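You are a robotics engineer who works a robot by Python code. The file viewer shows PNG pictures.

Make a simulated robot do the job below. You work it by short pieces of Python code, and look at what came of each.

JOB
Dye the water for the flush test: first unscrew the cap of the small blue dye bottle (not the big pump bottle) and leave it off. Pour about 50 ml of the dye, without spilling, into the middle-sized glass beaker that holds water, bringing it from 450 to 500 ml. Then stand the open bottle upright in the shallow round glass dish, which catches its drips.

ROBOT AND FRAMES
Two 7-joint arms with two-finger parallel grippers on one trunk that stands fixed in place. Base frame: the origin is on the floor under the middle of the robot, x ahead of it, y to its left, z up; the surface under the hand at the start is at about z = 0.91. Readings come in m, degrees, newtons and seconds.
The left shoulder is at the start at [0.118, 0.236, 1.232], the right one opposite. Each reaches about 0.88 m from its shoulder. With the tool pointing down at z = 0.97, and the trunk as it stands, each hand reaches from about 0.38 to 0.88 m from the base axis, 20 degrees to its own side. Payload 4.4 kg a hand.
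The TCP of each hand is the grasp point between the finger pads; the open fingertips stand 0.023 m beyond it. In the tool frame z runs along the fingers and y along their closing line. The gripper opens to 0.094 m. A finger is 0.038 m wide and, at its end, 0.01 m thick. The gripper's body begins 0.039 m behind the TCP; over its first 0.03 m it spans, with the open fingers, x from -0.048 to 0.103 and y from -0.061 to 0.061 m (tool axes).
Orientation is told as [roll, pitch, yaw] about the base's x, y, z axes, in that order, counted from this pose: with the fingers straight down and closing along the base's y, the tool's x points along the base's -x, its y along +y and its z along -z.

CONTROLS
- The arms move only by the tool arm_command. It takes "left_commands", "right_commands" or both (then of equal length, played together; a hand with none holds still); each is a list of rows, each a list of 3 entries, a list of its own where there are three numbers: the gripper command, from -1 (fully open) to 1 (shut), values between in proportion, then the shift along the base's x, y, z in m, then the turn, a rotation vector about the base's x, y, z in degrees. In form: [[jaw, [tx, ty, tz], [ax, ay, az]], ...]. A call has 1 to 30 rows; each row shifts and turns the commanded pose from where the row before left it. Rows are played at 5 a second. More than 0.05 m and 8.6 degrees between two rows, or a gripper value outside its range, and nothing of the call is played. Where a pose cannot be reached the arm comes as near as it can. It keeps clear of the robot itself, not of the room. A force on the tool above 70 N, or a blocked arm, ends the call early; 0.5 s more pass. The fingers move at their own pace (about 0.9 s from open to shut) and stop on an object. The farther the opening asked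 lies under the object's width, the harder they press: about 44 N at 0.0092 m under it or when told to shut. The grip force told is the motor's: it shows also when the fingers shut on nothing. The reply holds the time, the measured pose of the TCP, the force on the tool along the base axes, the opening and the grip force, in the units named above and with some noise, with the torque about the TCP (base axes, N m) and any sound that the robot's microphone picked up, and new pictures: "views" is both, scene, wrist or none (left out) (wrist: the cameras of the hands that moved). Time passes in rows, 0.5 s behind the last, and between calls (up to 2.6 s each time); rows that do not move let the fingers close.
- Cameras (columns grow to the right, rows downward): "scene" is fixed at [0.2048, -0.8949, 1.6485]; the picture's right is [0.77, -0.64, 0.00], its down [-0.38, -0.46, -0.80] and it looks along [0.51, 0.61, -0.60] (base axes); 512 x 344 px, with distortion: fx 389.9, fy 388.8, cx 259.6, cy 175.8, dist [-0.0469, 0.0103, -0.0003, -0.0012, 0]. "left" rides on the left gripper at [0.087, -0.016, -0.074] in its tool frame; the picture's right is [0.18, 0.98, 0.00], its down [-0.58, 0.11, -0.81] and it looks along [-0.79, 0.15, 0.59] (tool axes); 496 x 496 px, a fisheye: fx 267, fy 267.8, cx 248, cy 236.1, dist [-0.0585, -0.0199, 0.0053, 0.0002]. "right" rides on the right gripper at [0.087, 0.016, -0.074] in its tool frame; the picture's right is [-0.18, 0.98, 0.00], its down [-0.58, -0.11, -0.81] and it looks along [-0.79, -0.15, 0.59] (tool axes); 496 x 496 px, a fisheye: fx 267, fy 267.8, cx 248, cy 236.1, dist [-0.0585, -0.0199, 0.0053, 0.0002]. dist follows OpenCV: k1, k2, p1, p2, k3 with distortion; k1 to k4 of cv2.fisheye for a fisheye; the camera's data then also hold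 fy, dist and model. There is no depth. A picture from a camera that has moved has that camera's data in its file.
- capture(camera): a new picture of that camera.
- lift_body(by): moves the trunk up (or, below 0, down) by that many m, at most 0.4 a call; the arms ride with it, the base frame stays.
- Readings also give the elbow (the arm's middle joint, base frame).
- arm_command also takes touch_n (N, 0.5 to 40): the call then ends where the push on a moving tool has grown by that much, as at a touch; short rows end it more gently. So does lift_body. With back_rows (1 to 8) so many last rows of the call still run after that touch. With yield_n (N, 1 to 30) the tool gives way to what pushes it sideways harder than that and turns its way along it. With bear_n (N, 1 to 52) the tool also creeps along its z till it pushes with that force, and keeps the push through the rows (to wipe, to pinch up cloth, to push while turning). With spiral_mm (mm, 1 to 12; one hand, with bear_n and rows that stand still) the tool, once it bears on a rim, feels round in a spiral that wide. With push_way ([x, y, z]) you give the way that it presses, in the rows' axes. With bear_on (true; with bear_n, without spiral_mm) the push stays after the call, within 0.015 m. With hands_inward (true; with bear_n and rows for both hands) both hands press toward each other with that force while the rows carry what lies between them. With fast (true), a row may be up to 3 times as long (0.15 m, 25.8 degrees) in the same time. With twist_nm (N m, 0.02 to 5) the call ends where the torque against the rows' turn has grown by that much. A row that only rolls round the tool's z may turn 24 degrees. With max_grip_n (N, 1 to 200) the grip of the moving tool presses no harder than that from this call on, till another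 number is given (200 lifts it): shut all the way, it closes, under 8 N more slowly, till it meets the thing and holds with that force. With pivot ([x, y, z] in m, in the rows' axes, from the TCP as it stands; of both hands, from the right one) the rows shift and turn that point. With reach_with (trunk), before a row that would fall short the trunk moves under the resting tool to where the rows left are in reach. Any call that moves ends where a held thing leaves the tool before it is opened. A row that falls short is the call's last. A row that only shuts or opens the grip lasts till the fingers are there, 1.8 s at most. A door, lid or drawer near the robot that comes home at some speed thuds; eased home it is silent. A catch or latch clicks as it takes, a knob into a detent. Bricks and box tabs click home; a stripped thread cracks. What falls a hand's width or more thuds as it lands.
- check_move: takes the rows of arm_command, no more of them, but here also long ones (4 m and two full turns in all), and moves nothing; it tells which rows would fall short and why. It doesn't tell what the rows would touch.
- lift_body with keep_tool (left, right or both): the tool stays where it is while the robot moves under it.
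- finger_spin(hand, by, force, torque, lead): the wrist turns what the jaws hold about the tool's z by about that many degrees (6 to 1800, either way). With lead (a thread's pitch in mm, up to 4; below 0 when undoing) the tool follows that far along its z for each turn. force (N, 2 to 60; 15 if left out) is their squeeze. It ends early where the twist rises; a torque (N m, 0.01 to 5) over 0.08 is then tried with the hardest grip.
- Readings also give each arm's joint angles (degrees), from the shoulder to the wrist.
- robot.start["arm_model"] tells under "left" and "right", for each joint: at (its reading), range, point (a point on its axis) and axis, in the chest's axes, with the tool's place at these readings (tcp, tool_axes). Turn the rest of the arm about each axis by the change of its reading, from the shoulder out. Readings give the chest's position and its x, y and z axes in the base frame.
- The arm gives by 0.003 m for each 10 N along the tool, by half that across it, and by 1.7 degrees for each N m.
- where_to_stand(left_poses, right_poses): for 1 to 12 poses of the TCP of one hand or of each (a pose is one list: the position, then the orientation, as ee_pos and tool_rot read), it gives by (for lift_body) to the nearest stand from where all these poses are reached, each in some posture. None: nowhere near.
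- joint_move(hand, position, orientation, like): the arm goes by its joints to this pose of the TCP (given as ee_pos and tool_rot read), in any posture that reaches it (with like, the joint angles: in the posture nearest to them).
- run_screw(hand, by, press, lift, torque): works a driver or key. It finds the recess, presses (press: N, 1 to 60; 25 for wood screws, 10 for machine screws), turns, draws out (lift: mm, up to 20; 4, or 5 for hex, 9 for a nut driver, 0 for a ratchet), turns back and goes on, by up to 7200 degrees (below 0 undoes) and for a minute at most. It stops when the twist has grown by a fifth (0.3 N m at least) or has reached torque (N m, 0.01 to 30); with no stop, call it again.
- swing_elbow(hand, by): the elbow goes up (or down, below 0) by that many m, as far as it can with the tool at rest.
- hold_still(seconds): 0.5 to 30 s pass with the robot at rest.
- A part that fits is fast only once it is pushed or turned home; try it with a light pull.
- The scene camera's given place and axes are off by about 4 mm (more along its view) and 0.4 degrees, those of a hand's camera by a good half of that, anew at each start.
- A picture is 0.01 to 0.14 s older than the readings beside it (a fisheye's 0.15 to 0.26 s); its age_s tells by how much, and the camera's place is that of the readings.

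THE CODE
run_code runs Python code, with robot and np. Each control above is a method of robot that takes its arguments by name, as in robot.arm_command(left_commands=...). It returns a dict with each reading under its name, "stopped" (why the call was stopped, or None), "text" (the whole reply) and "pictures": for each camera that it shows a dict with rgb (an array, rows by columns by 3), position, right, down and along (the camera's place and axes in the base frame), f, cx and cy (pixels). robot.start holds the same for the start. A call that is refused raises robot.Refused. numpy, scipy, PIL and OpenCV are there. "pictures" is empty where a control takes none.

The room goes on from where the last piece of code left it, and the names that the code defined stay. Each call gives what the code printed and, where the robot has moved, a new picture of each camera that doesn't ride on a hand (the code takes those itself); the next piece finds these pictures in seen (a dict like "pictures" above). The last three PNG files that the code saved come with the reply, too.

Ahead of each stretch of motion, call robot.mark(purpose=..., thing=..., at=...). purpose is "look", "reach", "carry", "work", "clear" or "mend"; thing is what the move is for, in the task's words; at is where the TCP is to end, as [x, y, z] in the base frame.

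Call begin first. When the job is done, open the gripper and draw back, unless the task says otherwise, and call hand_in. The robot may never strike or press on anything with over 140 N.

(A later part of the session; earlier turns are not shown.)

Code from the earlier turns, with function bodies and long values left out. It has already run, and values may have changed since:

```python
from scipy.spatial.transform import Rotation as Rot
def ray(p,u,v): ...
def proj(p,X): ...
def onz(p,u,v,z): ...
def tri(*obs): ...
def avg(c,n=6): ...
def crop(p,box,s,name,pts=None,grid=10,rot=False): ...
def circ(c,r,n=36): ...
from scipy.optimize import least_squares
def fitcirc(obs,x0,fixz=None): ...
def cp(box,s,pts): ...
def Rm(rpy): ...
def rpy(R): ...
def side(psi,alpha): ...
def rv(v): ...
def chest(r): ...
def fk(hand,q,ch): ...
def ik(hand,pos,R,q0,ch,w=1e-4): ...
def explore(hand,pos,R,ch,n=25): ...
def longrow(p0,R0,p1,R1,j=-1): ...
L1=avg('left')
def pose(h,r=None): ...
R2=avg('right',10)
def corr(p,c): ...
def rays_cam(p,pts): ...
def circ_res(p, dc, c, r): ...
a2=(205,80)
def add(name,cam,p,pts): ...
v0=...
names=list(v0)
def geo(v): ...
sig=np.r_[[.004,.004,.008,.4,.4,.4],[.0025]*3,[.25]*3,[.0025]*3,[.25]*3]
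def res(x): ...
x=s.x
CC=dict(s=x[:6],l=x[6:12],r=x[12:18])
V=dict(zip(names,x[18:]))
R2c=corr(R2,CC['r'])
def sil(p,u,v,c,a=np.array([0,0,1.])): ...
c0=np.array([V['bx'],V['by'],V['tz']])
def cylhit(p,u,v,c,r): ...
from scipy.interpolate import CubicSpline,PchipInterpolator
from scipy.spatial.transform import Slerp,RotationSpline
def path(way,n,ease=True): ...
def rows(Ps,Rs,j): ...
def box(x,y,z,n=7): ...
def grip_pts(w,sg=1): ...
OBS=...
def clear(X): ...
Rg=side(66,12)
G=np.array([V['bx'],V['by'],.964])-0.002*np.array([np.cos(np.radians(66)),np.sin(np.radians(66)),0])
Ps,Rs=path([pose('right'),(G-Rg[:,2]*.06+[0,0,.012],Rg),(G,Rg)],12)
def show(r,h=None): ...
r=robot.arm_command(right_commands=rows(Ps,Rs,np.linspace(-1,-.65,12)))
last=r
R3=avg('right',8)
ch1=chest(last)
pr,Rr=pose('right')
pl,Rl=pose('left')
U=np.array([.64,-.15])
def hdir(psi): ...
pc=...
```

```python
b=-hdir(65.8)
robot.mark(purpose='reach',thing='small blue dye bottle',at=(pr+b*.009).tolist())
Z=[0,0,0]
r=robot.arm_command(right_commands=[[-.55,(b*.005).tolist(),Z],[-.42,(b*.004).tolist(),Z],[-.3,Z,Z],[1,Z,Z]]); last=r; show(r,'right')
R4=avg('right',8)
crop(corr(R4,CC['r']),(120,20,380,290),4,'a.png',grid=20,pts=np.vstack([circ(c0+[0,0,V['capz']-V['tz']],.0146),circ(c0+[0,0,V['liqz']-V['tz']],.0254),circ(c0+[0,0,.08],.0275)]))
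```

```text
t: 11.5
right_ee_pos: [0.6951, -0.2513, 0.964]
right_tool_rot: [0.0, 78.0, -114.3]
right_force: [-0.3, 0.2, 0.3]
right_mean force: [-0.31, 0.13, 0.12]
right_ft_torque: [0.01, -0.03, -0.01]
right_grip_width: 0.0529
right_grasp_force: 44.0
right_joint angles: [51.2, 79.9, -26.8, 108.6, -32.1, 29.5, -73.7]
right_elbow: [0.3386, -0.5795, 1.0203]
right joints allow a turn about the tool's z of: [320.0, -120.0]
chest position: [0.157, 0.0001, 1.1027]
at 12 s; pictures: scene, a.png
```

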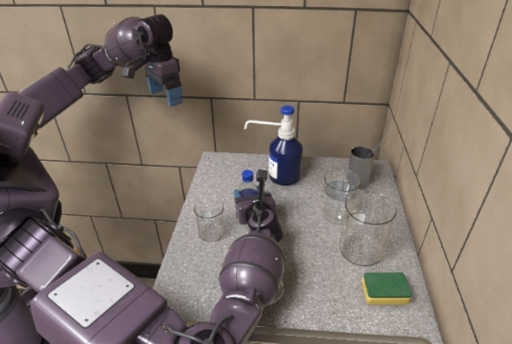

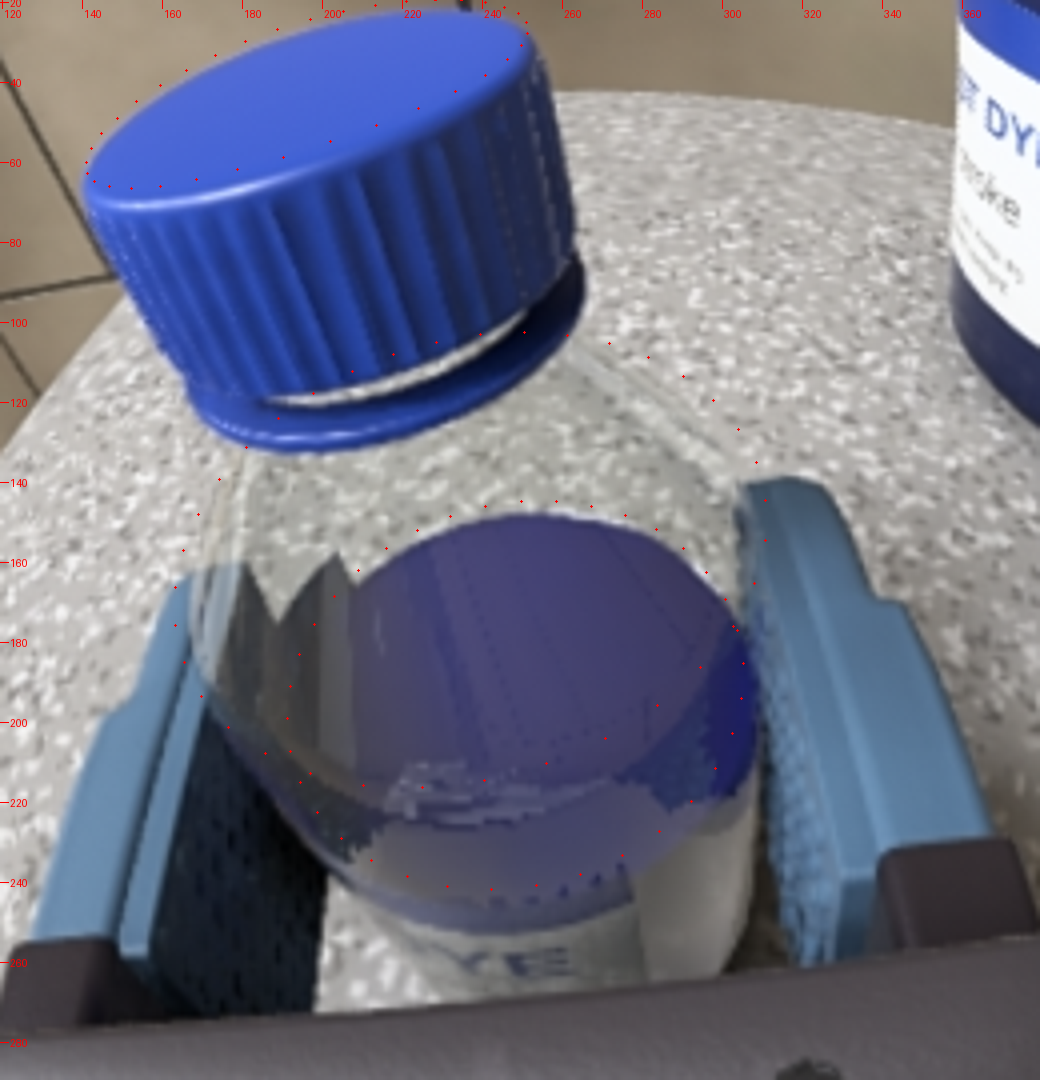

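```python
a3=(120,20)
add('cap','r',R3,cp(a3,4,[(53,255),(100,185),(200,108),(300,67),(440,44),(530,62),(562,100),(510,165),(400,220),(240,275),(130,291),(80,283)]))
add('liq','r',R3,cp(a3,4,[(385,623),(440,594),(500,574),(560,571),(640,587),(700,622),(750,685)]))
add('cap','r',R4,cp(a3,4,[(84,180),(130,120),(220,62),(320,25),(430,11),(500,20),(532,50),(490,95),(400,142),(280,184),(180,205),(110,202)]))
add('liq','r',R4,cp(a3,4,[(385,560),(450,526),(520,512),(590,517),(660,542),(720,595),(748,650)]))
s=least_squares(res,x,x_scale=np.r_[sig,[.003]*len(v0)],loss='soft_l1')
x=s.x;CC=dict(s=x[:6],l=x[6:12],r=x[12:18]);V=dict(zip(names,x[18:]))
print({k:v.round(4) for k,v in CC.items()},np.std(s.fun)); print({k:round(float(v),4) for k,v in V.items()})
pg,Rgr=pose('right')
c0=np.array([V['bx'],V['by'],V['tz']])
bt=Rgr.T@(c0-pg); at=Rgr.T@[0,0,1.]   # bottle base and axis in the tool frame
HC=V['capz']-V['tz']; print(bt,at,HC)
pu=np.array([.640,-.172,1.07])
Ps,Rs=path([(pg,Rgr),(pg+[0,0,.05],Rgr),(pg+[-.012,.02,.095],Rgr),(pu,Rgr)],13)
for p,R in zip(Ps,Rs): print(p.round(3),clear(p+grip_pts(.053)@R.T))
capU=pu+Rgr@(bt+at*HC); print(capU)
pl,Rl=pose('left'); Rc=Rm([0,0,21]); ph=capU+[0,0,.023+.025]
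Pl,Rls=path([(pl,Rl),((pl+ph)/2+[0,0,.006],Rm([0,0,11])),(ph,Rc)],13)
rr=rows(Ps,Rs,1)+[[1,Z,Z]]*4; lr=[[-1,Z,Z]]*4+rows(Pl,Rls,np.linspace(-.95,0.0,13))
t=robot.check_move(right_commands=rr,left_commands=lr)['text'];print(t)
if t.startswith('every'):
    robot.mark(purpose='carry',thing='small blue dye bottle',at=pu.tolist())
    r=robot.arm_command(right_commands=rr,left_commands=lr); last=r; show(r)
    R5=avg('right');L5=avg('left');S5=avg('scene')
    pr,Rr=pose('right'); capU=pr+Rr@(bt+at*HC)
    crop(corr(R5,CC['r']),(0,0,496,496),2,'a.png',grid=50,pts=circ(capU,.0146));crop(corr(L5,CC['l']),(0,0,496,496),2,'b.png',grid=50,pts=circ(capU,.0146));crop(S5,(110,0,330,260),4,'c.png',grid=20)
```

```text
{'s': array([-2.000e-03, -1.000e-04, -1.200e-03, -2.470e-01, -1.562e-01,
        3.514e-01]), 'l': array([ 0.0026,  0.0006, -0.0008,  0.1321, -0.1298,  0.0609]), 'r': array([-8.000e-04,  2.000e-04,  1.300e-03, -3.917e-01,  9.140e-02,
        9.940e-02])} 0.8952008939989559
{'bx': 0.6994, 'by': -0.24, 'capz': 1.0379, 'capr': 0.015, 'liqz': 0.9645, 'liqr': 0.0257, 'baser': 0.0262, 'tz': 0.9111, 'wx': 0.8744, 'wy': -0.4157, 'wrz': 1.0313, 'wrr': 0.0471, 'wsz': 0.9934, 'wsr': 0.0429, 'wbr': 0.0419, 'dx': 0.5577, 'dy': -0.4747, 'dz': 0.9221, 'dr': 0.0439, 'sx': 0.5659, 'sy': -0.2521, 'sz': 0.999, 'sr': 0.0368, 'gx': 0.8174, 'gy': -0.5446, 'gz': 1.0574, 'gr': 0.0572, 'gbr': 0.0513, 'cx': 0.7618, 'cy': 0.0886}
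[-0.04928774 -0.00075148  0.02276196] [ 9.78147601e-01  5.55111512e-17 -2.07911691e-01] 0.12680653563219269
[ 0.695 -0.251  0.964] {'small': 0.017, 'water': 0.12, 'big': 0.127, 'pump': 0.095, 'spout': 0.127, 'table': 0.014}
[ 0.695 -0.251  0.97 ] {'small': 0.017, 'water': 0.12, 'big': 0.127, 'pump': 0.095, 'spout': 0.127, 'table': 0.02}
[ 0.695 -0.251  0.98 ] {'small': 0.017, 'water': 0.12, 'big': 0.127, 'pump': 0.095, 'spout': 0.127, 'table': 0.031}
[ 0.695 -0.251  0.993] {'small': 0.017, 'water': 0.12, 'big': 0.127, 'pump': 0.095, 'spout': 0.127, 'table': 0.043}
[ 0.695 -0.251  1.008] {'small': 0.017, 'water': 0.12, 'big': 0.127, 'pump': 0.095, 'spout': 0.127, 'table': 0.058}
[ 0.694 -0.25   1.025] {'small': 0.015, 'water': 0.121, 'big': 0.128, 'pump': 0.096, 'spout': 0.126, 'table': 0.075}
[ 0.69  -0.243  1.044] {'small': 0.01, 'water': 0.127, 'big': 0.135, 'pump': 0.098, 'spout': 0.122, 'table': 0.094}
[ 0.684 -0.234  1.057] {'small': 0.017, 'water': 0.137, 'big': 0.144, 'pump': 0.101, 'spout': 0.116, 'table': 0.108}
[ 0.678 -0.223  1.062] {'small': 0.022, 'water': 0.147, 'big': 0.155, 'pump': 0.106, 'spout': 0.11, 'table': 0.112}
[ 0.67  -0.212  1.066] {'small': 0.025, 'water': 0.159, 'big': 0.168, 'pump': 0.113, 'spout': 0.106, 'table': 0.116}
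[ 0.661 -0.199  1.068] {'small': 0.027, 'water': 0.173, 'big': 0.183, 'pump': 0.122, 'spout': 0.103, 'table': 0.118}
[ 0.652 -0.188  1.069] {'small': 0.029, 'water': 0.186, 'big': 0.196, 'pump': 0.131, 'spout': 0.103, 'table': 0.12}
[ 0.645 -0.178  1.07 ] {'small': 0.031, 'water': 0.196, 'big': 0.208, 'pump': 0.139, 'spout': 0.104, 'table': 0.12}
[ 0.64  -0.172  1.07 ] {'small': 0.032, 'water': 0.203, 'big': 0.215, 'pump': 0.145, 'spout': 0.106, 'table': 0.12}
[ 0.6442603  -0.16073837  1.14386338]
every row is in reach
t: 13.8
left_ee_pos: [0.6393, -0.0039, 1.1946]
left_tool_rot: [0.2, 0.1, 4.7]
left_force: [-0.3, 0.3, 0.2]
left_ft_torque: [0.05, 0.01, -0.03]
left_grip_width: 0.0802
left_grasp_force: 0.1
left_joint angles: [133.4, 46.3, -63.7, 91.2, -70.5, 107.8, -95.6]
left_elbow: [0.5508, 0.3111, 1.2422]
right_ee_pos: [0.6793, -0.2263, 1.0603]
right_tool_rot: [-0.2, 78.1, -114.0]
right_force: [0.5, 0.2, 0.3]
right_ft_torque: [0.0, -0.01, -0.01]
right_grip_width: 0.0003
right_grasp_force: 34.2
right_joint angles: [62.3, 88.9, -29.7, 115.6, -31.3, 25.9, -61.2]
right_elbow: [0.3434, -0.588, 1.0877]
left joints allow a turn about the tool's z of: [70.0, -280.0]
right joints allow a turn about the tool's z of: [300.0, -140.0]
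chest position: [0.1573, 0.0008, 1.1009]
stopped in row 8 (right hand): the held thing left the tool; the commanded pose is now the measured one
at 14 s; pictures: scene, a.png, b.png, c.png
```

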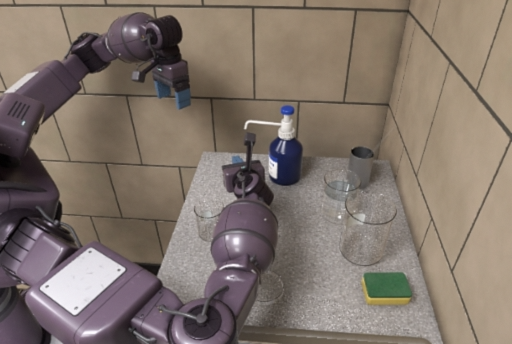

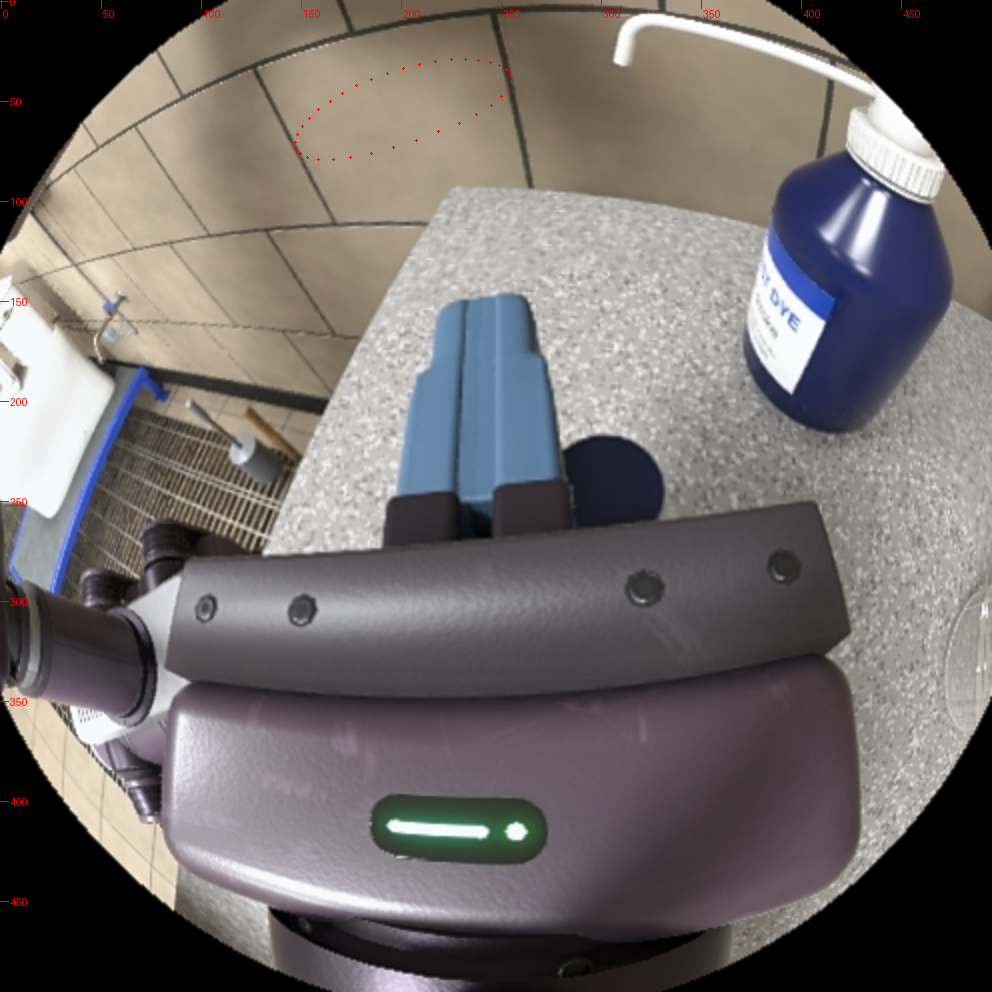

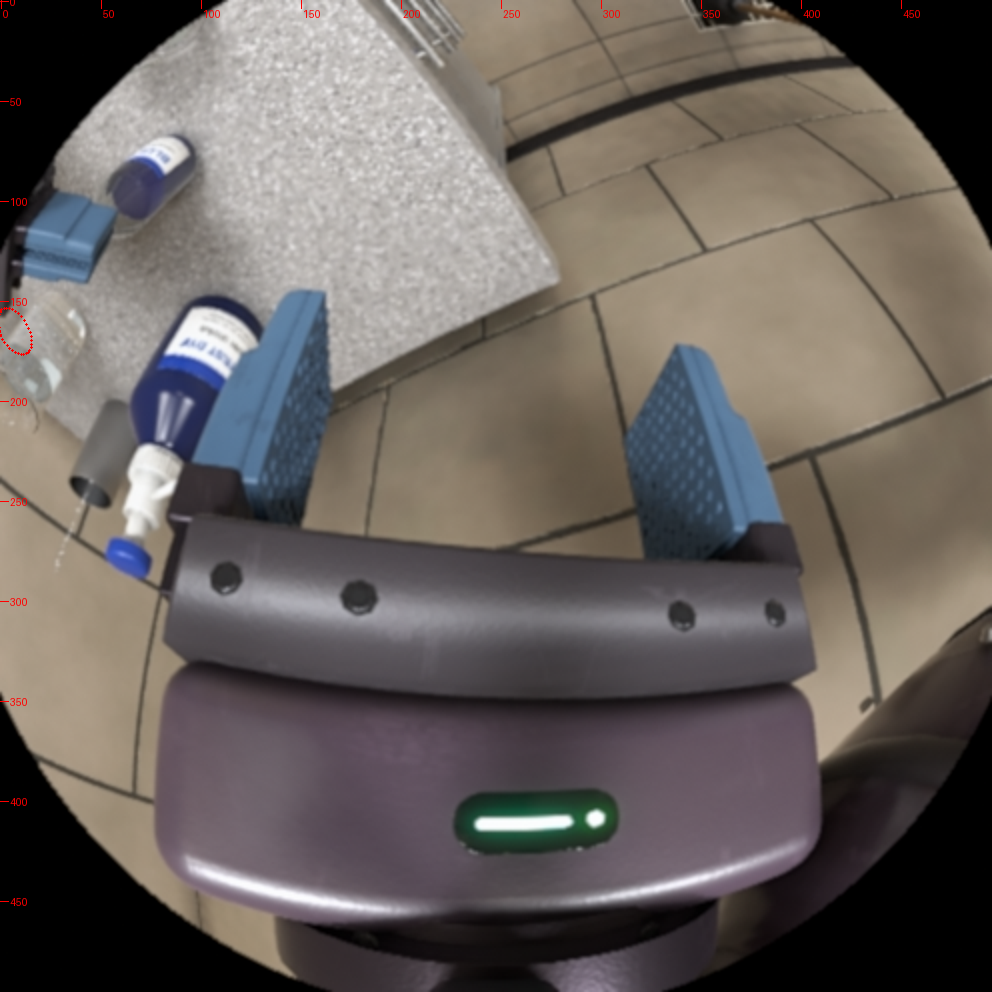

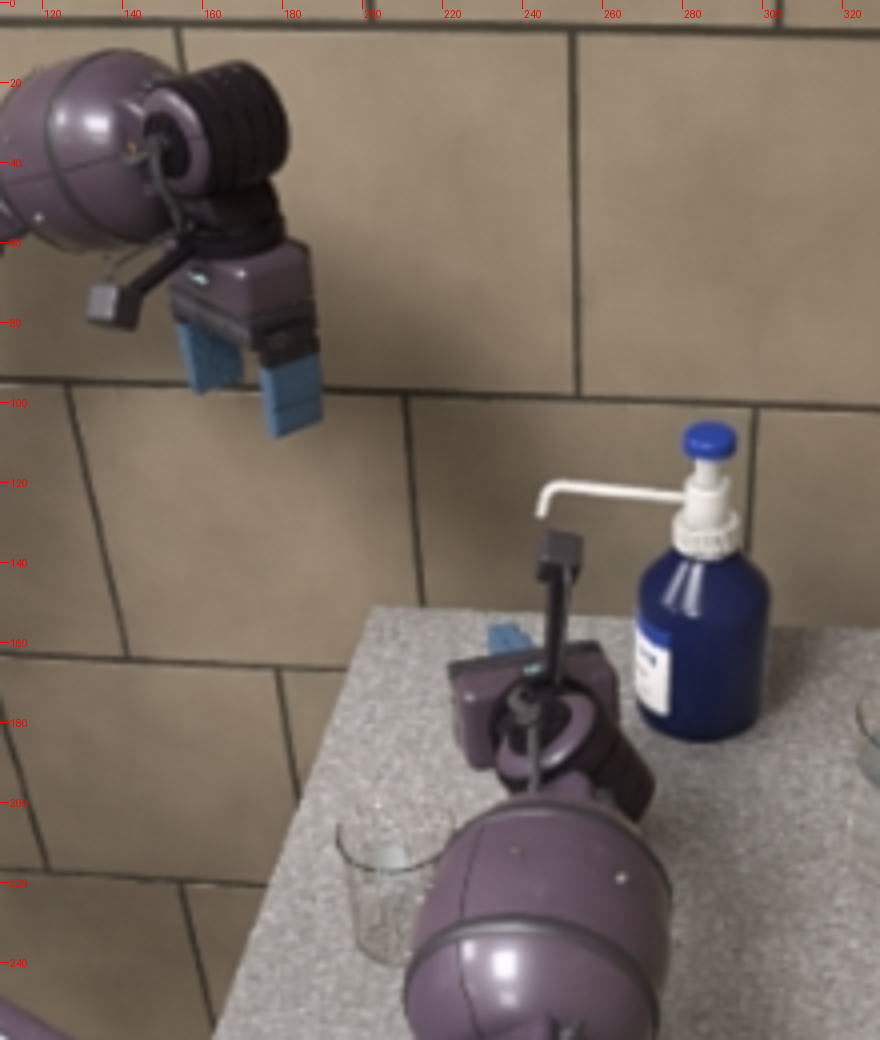

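```python
print(last['text'])
L5c=corr(L5,CC['l']);R5c=corr(R5,CC['r'])
mod=lambda c:np.vstack([circ(c+[0,0,HC],.015),circ(c+[0,0,V['liqz']-V['tz']],.0257),circ(c+[0,0,.002],.026)])
crop(L5c,(0,40,130,160),8,'a.png',pts=mod(c0))
crop(R5c,(230,170,380,300),7,'b.png',pts=mod(c0))
crop(corr(L1,CC['l']),(0,50,130,170),8,'c.png',pts=mod(c0))
```

```text
t: 13.8
left_ee_pos: [0.6393, -0.0039, 1.1946]
left_tool_rot: [0.2, 0.1, 4.7]
left_force: [-0.3, 0.3, 0.2]
left_ft_torque: [0.05, 0.01, -0.03]
left_grip_width: 0.0802
left_grasp_force: 0.1
left_joint angles: [133.4, 46.3, -63.7, 91.2, -70.5, 107.8, -95.6]
left_elbow: [0.5508, 0.3111, 1.2422]
right_ee_pos: [0.6793, -0.2263, 1.0603]
right_tool_rot: [-0.2, 78.1, -114.0]
right_force: [0.5, 0.2, 0.3]
right_ft_torque: [0.0, -0.01, -0.01]
right_grip_width: 0.0003
right_grasp_force: 34.2
right_joint angles: [62.3, 88.9, -29.7, 115.6, -31.3, 25.9, -61.2]
right_elbow: [0.3434, -0.588, 1.0877]
left joints allow a turn about the tool's z of: [70.0, -280.0]
right joints allow a turn about the tool's z of: [300.0, -140.0]
trunk travel left (down, up): [-0.11, 0.278]
chest position: [0.1573, 0.0008, 1.1009]
chest axes: [[0.8707, 0.0, -0.4918], [0.0, 1.0, 0.0001], [0.4918, -0.0001, 0.8707]]
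stopped in row 8 (right hand): the held thing left the tool; the commanded pose is now the measured one
at 14 s; pictures: a.png, b.png, c.png
```

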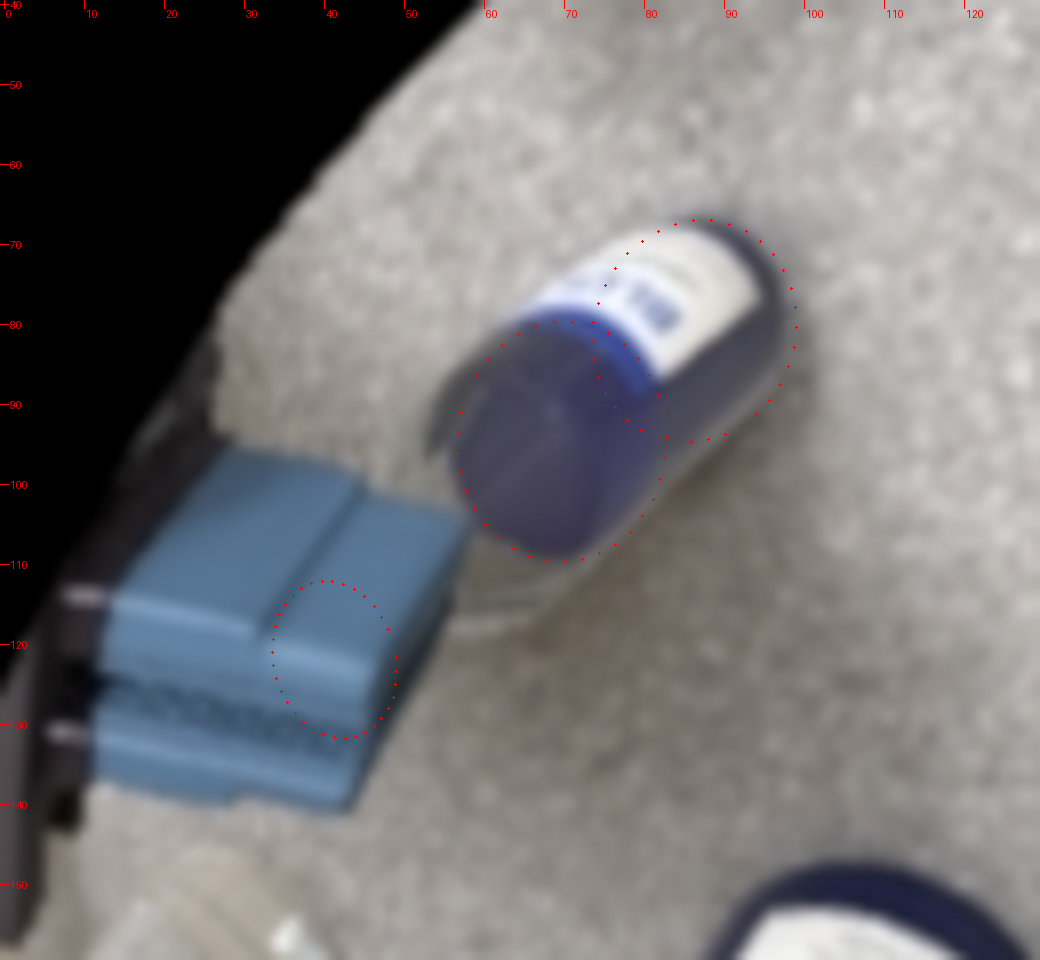

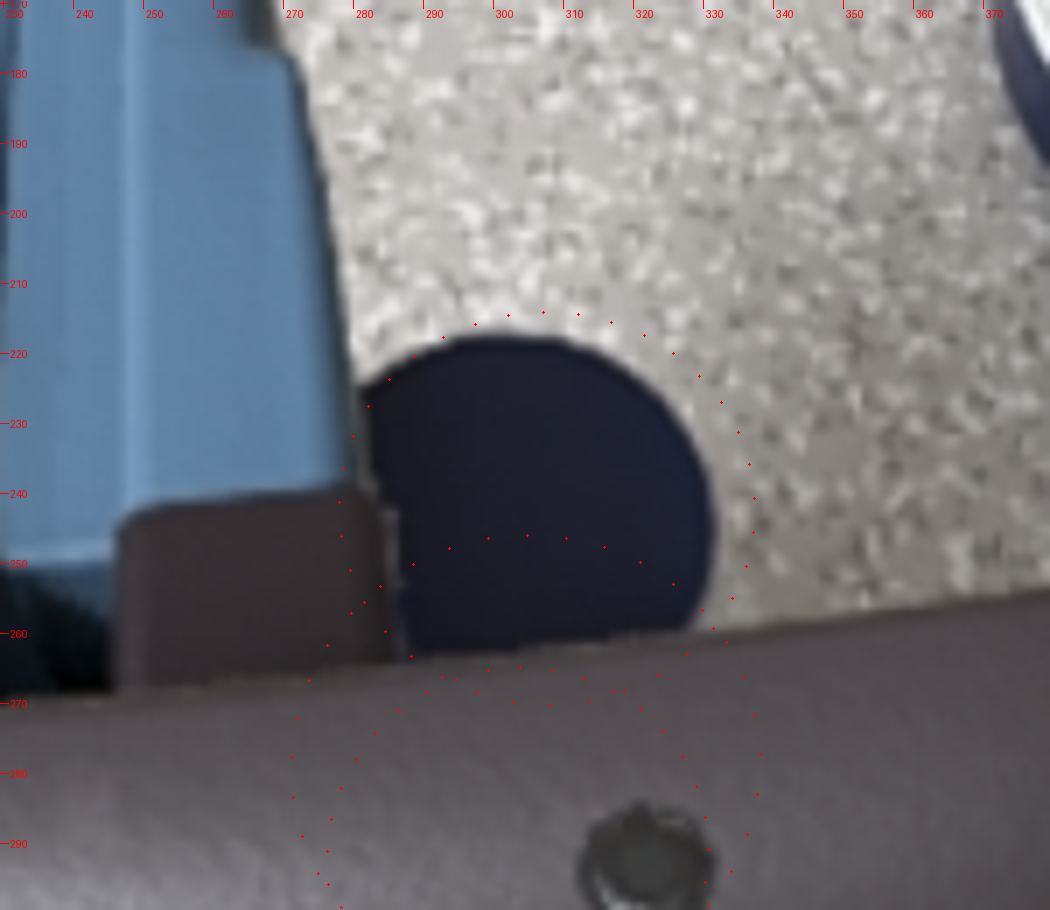

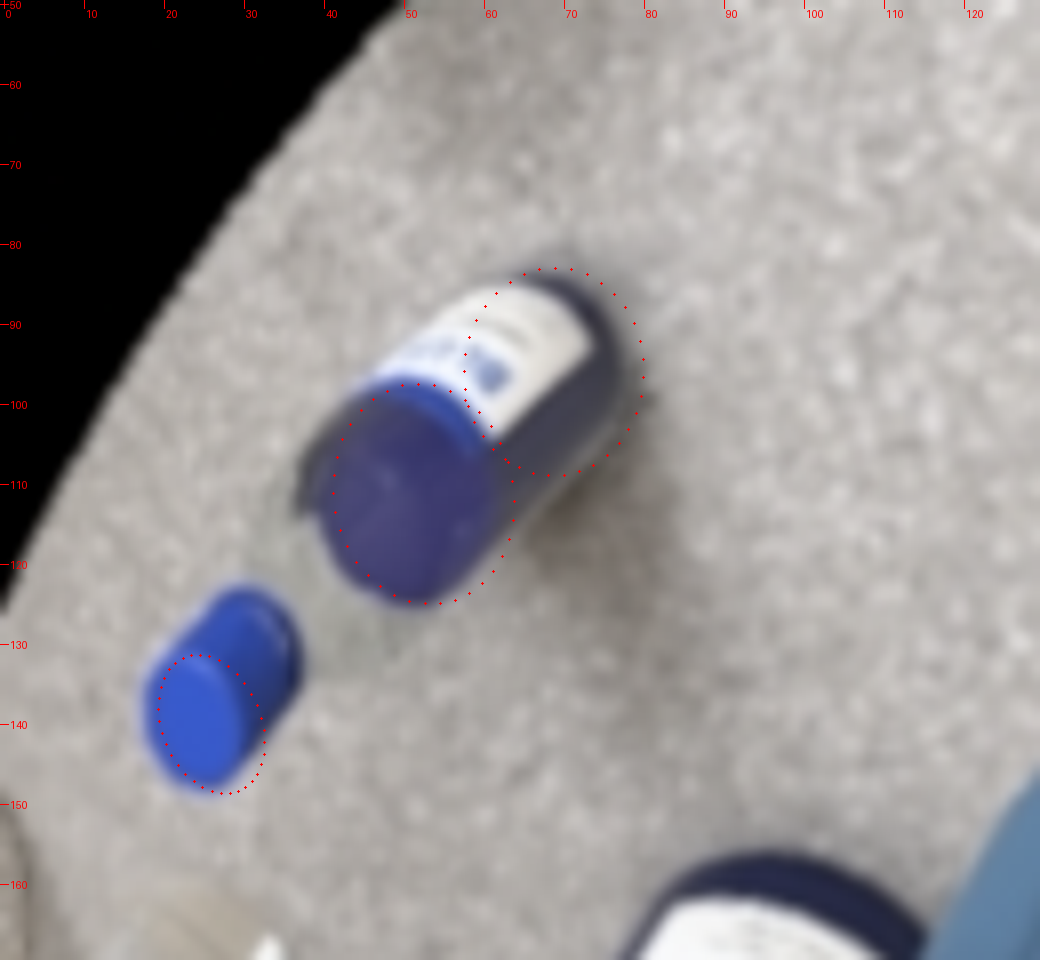

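```python
pts=cp((230,170),7,[(365,385),(430,345),(505,333),(590,347),(660,395),(705,470),(716,540),(697,620)])
s2=least_squares(lambda c:circ_res(R5c,rays_cam(R5,pts),[c[0],c[1],V['capz']],.015),c0[:2]); print(s2.x,s2.fun.round(1))
c1=np.r_[s2.x,V['tz']]
pr,Rr=pose('right'); Rg=side(66,12)
G=np.r_[c1[:2],.964]-hdir(66)*.009
Ps,Rs=path([(pr,Rr),(pr+[.001,-.003,.010],Rg),(G+[0,0,.106],Rg)],4,ease=False)
rr=rows(Ps,Rs,[1,-.7,-.7,-.7])+[[-.7,Z,Z]]*2
Ps,Rs=path([(G+[0,0,.106],Rg),(G,Rg)],9)
for p,R in zip(Ps[::3],Rs[::3]): print(p.round(3),clear(p+grip_pts(.08)@R.T))
rr+=rows(Ps,Rs,-.7)
t=robot.check_move(right_commands=rr)['text'];print(t)
robot.mark(purpose='mend',thing='small blue dye bottle',at=G.tolist())
r=robot.arm_command(right_commands=rr[:6]); last=r; show(r,'right')
if r['right_grip_width']>.07 and not r['stopped']:
    r=robot.arm_command(right_commands=rr[6:]); last=r; show(r,'right')
R6=avg('right',8)
crop(corr(R6,CC['r']),(120,10,380,290),4,'a.png',grid=20,pts=mod(c1))
```

```text
[ 0.69601808 -0.23999138] [ 0.   0.2 -0.1  0.2 -0.  -0.2 -0.1  0.4]
[ 0.692 -0.248  1.07 ] {'small': 0.032, 'water': 0.123, 'big': 0.13, 'pump': 0.087, 'spout': 0.125, 'table': 0.12}
[ 0.692 -0.248  1.04 ] {'small': 0.013, 'water': 0.123, 'big': 0.13, 'pump': 0.087, 'spout': 0.125, 'table': 0.09}
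[ 0.692 -0.248  0.994] {'small': 0.013, 'water': 0.123, 'big': 0.13, 'pump': 0.087, 'spout': 0.125, 'table': 0.044}
[ 0.692 -0.248  0.964] {'small': 0.013, 'water': 0.123, 'big': 0.13, 'pump': 0.087, 'spout': 0.125, 'table': 0.014}
every row is in reach
t: 15.2
right_ee_pos: [0.6933, -0.2484, 1.0697]
right_tool_rot: [-0.1, 78.1, -114.0]
right_force: [1.1, 0.4, 1.1]
right_mean force: [0.11, -0.14, 0.03]
right_ft_torque: [0.0, 0.02, -0.02]
right_grip_width: 0.0801
right_grasp_force: 0.0
right_joint angles: [61.4, 89.0, -27.0, 111.6, -29.3, 30.4, -62.7]
right_elbow: [0.3428, -0.5874, 1.0906]
right joints allow a turn about the tool's z of: [290.0, -140.0]
chest position: [0.1574, 0.0009, 1.1009]
t: 17.4
right_ee_pos: [0.6926, -0.249, 0.9635]
right_tool_rot: [-0.4, 78.0, -114.1]
right_force: [0.4, -0.1, 0.0]
right_ft_torque: [-0.02, 0.0, -0.01]
right_grip_width: 0.0801
right_grasp_force: 0.0
right_joint angles: [51.4, 80.1, -26.7, 109.1, -32.3, 29.5, -73.2]
right_elbow: [0.3395, -0.5798, 1.018]
right joints allow a turn about the tool's z of: [320.0, -120.0]
chest position: [0.1576, 0.0008, 1.1008]
at 17 s; pictures: scene, a.png
```

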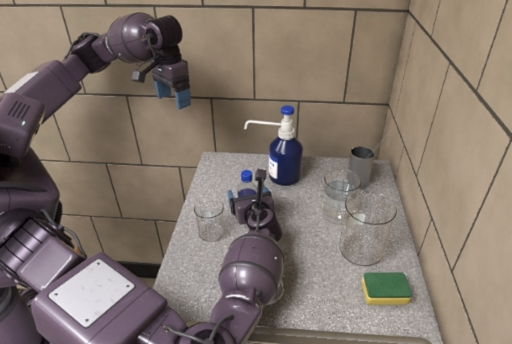

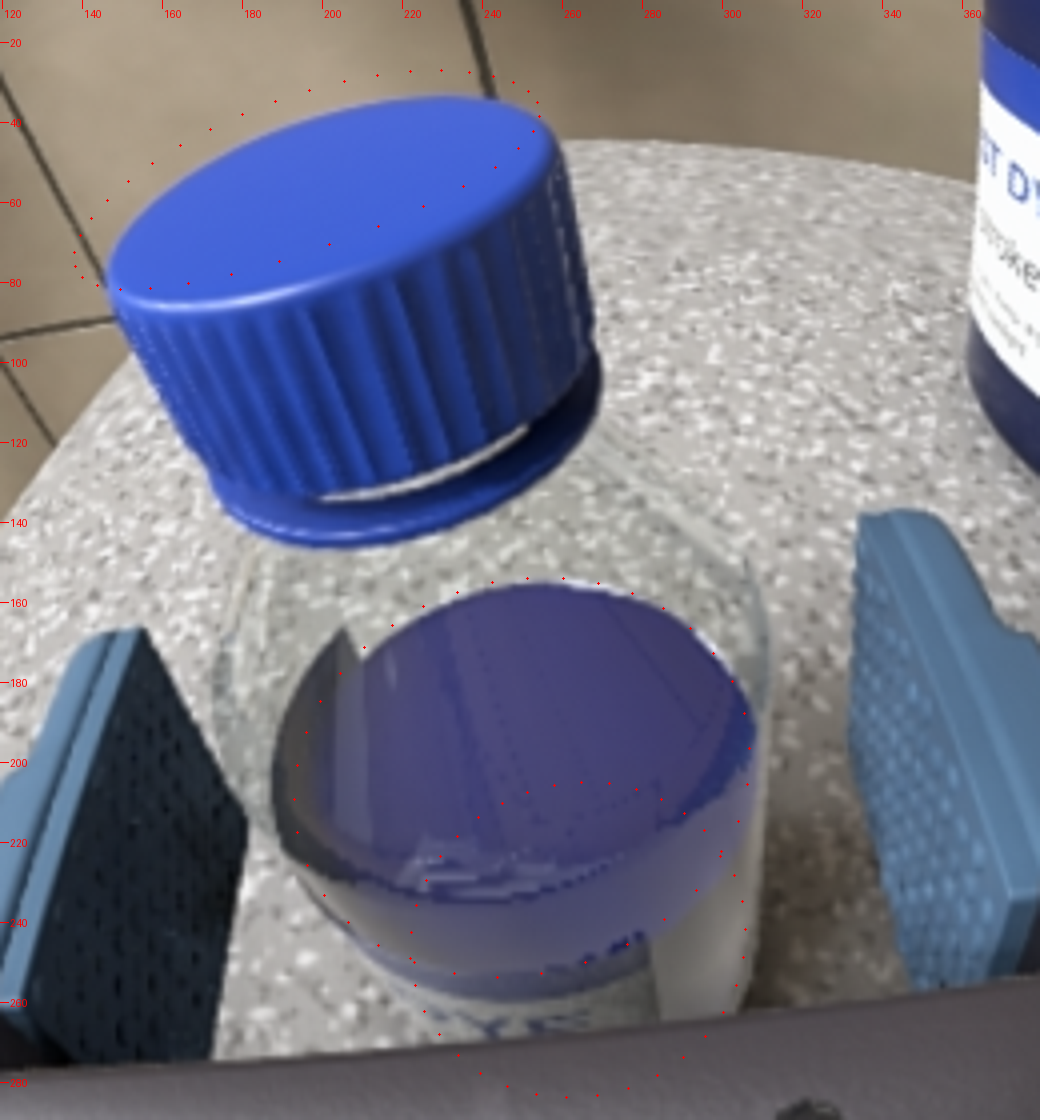

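```python
robot.mark(purpose='mend',thing='small blue dye bottle',at=G.tolist())
r=robot.arm_command(right_commands=[[1,Z,Z],[1,Z,Z]]); last=r; show(r,'right')
pg,Rgr=pose('right'); R7=avg('right',6)
robot.mark(purpose='carry',thing='small blue dye bottle',at=pu.tolist())
r=robot.arm_command(right_commands=[[1,[0,0,.005],Z]]*3+[[1,Z,Z]]*2,touch_n=15); last=r; show(r,'right')
R8=avg('right',6)
crop(R7,(120,10,380,290),4,'a.png',grid=20);crop(R8,(120,10,380,290),4,'b.png',grid=20)
```

```text
t: 18.7
right_ee_pos: [0.6925, -0.2489, 0.9639]
right_tool_rot: [-0.7, 78.0, -114.2]
right_force: [-0.9, -1.0, -1.0]
right_mean force: [0.13, -0.12, 0.27]
right_ft_torque: [-0.02, 0.02, -0.02]
right_grip_width: 0.053
right_grasp_force: 44.1
right_joint angles: [51.4, 80.2, -26.8, 109.2, -32.3, 29.5, -73.2]
right_elbow: [0.3395, -0.5798, 1.018]
right joints allow a turn about the tool's z of: [320.0, -120.0]
chest position: [0.1576, 0.0009, 1.1008]
t: 19.9
right_ee_pos: [0.692, -0.2486, 0.9788]
right_tool_rot: [-0.7, 78.0, -114.2]
right_force: [0.1, 0.3, -1.6]
right_mean force: [0.09, -0.42, -1.44]
right_ft_torque: [0.02, -0.02, 0.03]
right_grip_width: 0.053
right_grasp_force: 43.1
right_joint angles: [52.4, 81.4, -26.5, 109.8, -32.1, 29.4, -71.6]
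right_elbow: [0.3374, -0.5818, 1.0287]
right joints allow a turn about the tool's z of: [320.0, -130.0]
chest position: [0.1577, 0.0008, 1.1008]
at 20 s; pictures: scene, a.png, b.png
```

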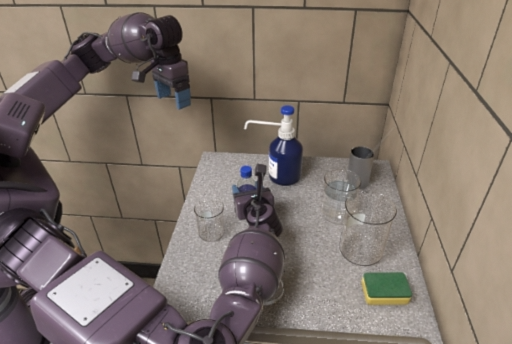

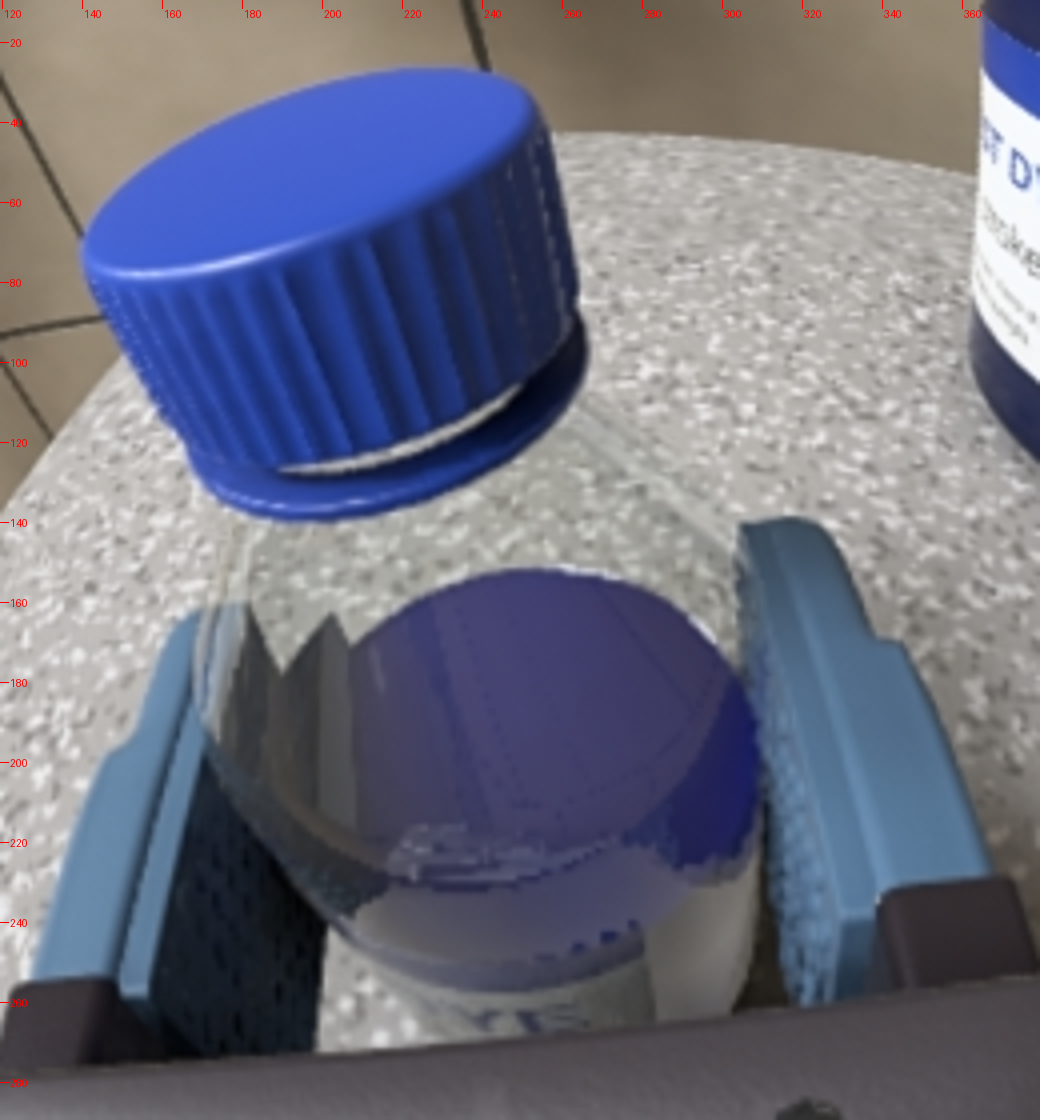

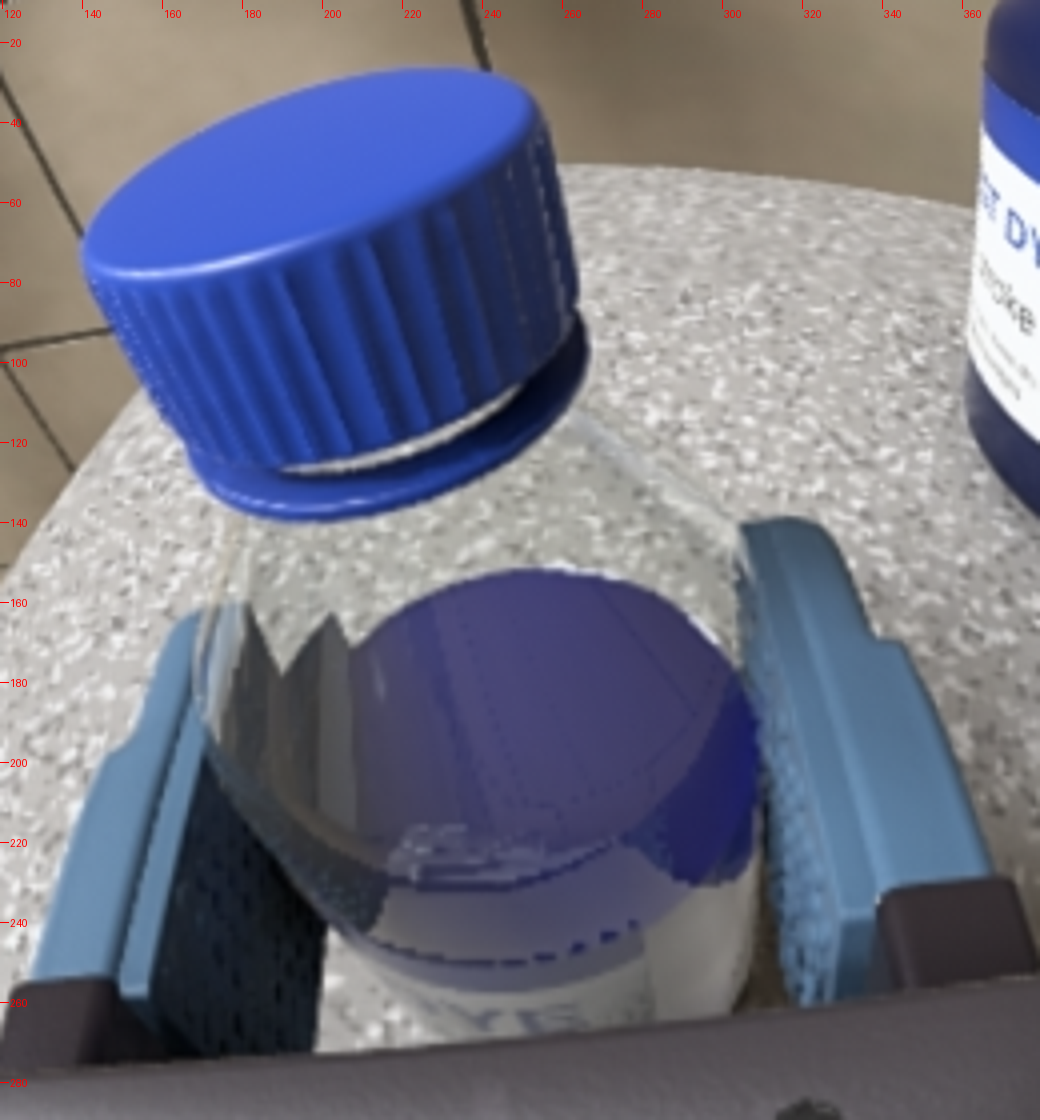

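```python
a7=(120,10)
cap7=cp(a7,4,[(84,248),(130,185),(220,122),(320,82),(430,68),(500,78),(533,110),(490,158),(400,205),(280,250),(180,272),(110,270)])
liq7=cp(a7,4,[(385,616),(450,581),(520,568),(590,573),(660,596),(720,650),(750,703)])
def tool_cam(p,h,c=None):
    # the camera in its tool frame, from the stated mount
    sg=1 if h=='r' else -1
    return MC[h] if c is None else corr(MC[h],c)
R7c=corr(R7,CC['r'])
s3=least_squares(lambda c:np.r_[circ_res(R7c,rays_cam(R7,cap7),c[:3],.0149),circ_res(R7c,rays_cam(R7,liq7),[c[0],c[1],c[3]],c[4])],[.696,-.24,1.037,.965,.0257]); print(s3.x,s3.fun.round(1))
print('cam in tool',Rgr.T@(R7['position']-pg))
c1=np.r_[s3.x[:2],V['tz']]; HC=s3.x[2]-V['tz']
bt=Rgr.T@(c1-pg); at=Rgr.T@[0,0,1.]; print(bt,at,HC)
pr,Rr=pose('right')
Ps,Rs=path([(pr,Rr),(pr+[0,0,.045],Rr),(pr+[-.010,.018,.084],Rr),(pu,Rr)],15)
print(min(clear(p+grip_pts(.053)@R.T)['small'] for p,R in zip(Ps,Rs)))
capU=pu+Rr@(bt+at*HC); print(capU)
pl,Rl=pose('left'); Rc=Rm([0,0,21]); ph=capU+[0,0,.023+.025]
Pl,Rls=path([(pl,Rl),(ph,Rc)],11)
rr=rows(Ps,Rs,1)+[[1,Z,Z]]*4; lr=[[-.7,Z,Z]]*8+rows(Pl,Rls,np.linspace(-.7,0.05,11))
t=robot.check_move(right_commands=rr,left_commands=lr)['text'];print(t)
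if t.startswith('every'):
    robot.mark(purpose='carry',thing='small blue dye bottle',at=pu.tolist())
    r=robot.arm_command(right_commands=rr,left_commands=lr); last=r; show(r)
    R9=avg('right');L9=avg('left');S9=avg('scene')
    pr,Rr=pose('right'); capU=pr+Rr@(bt+at*HC)
    crop(corr(R9,CC['r']),(0,0,496,496),2,'a.png',grid=50,pts=circ(capU,.0149));crop(corr(L9,CC['l']),(0,0,496,496),2,'b.png',grid=50,pts=circ(capU,.0149));crop(S9,(110,0,330,260),4,'c.png',grid=20)
```

```text
[ 0.69673468 -0.23739651  1.03767073  0.96291583  0.02680686] [ 0.3 -1.1  0.2  1.   0.2 -0.4  0.3 -0.1 -0.1  0.3  0.  -0.5  0.6  0.7
 -0.1 -0.7 -0.3 -0.6  0.5]
cam in tool [ 0.08695417  0.01544292 -0.07304231]
[-0.04914597 -0.00057259  0.02295665] [ 0.9781476  -0.00254006 -0.20789617] 0.1266138919151637
0.011
[ 0.64423468 -0.16049651  1.14377073]
every row is in reach
t: 24.2
left_ee_pos: [0.6433, -0.1595, 1.1912]
left_tool_rot: [0.1, -0.1, 21.0]
left_force: [0.3, 0.6, 0.2]
left_ft_torque: [-0.04, 0.0, -0.01]
left_grip_width: 0.0444
left_grasp_force: 0.2
left_joint angles: [144.0, 25.1, -74.6, 67.9, -68.0, 101.2, -81.8]
left_elbow: [0.5373, 0.1625, 1.2746]
right_ee_pos: [0.6407, -0.1723, 1.0708]
right_tool_rot: [-0.6, 77.9, -114.2]
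right_force: [-0.2, -0.6, -2.0]
right_ft_torque: [0.04, 0.0, 0.04]
right_grip_width: 0.053
right_grasp_force: 43.7
right_joint angles: [73.0, 91.5, -41.0, 126.1, -40.5, 14.9, -48.4]
right_elbow: [0.3509, -0.5826, 1.1127]
left joints allow a turn about the tool's z of: [90.0, -270.0]
right joints allow a turn about the tool's z of: [320.0, -150.0]
chest position: [0.1576, 0.001, 1.1008]
at 24 s; pictures: scene, a.png, b.png, c.png
```

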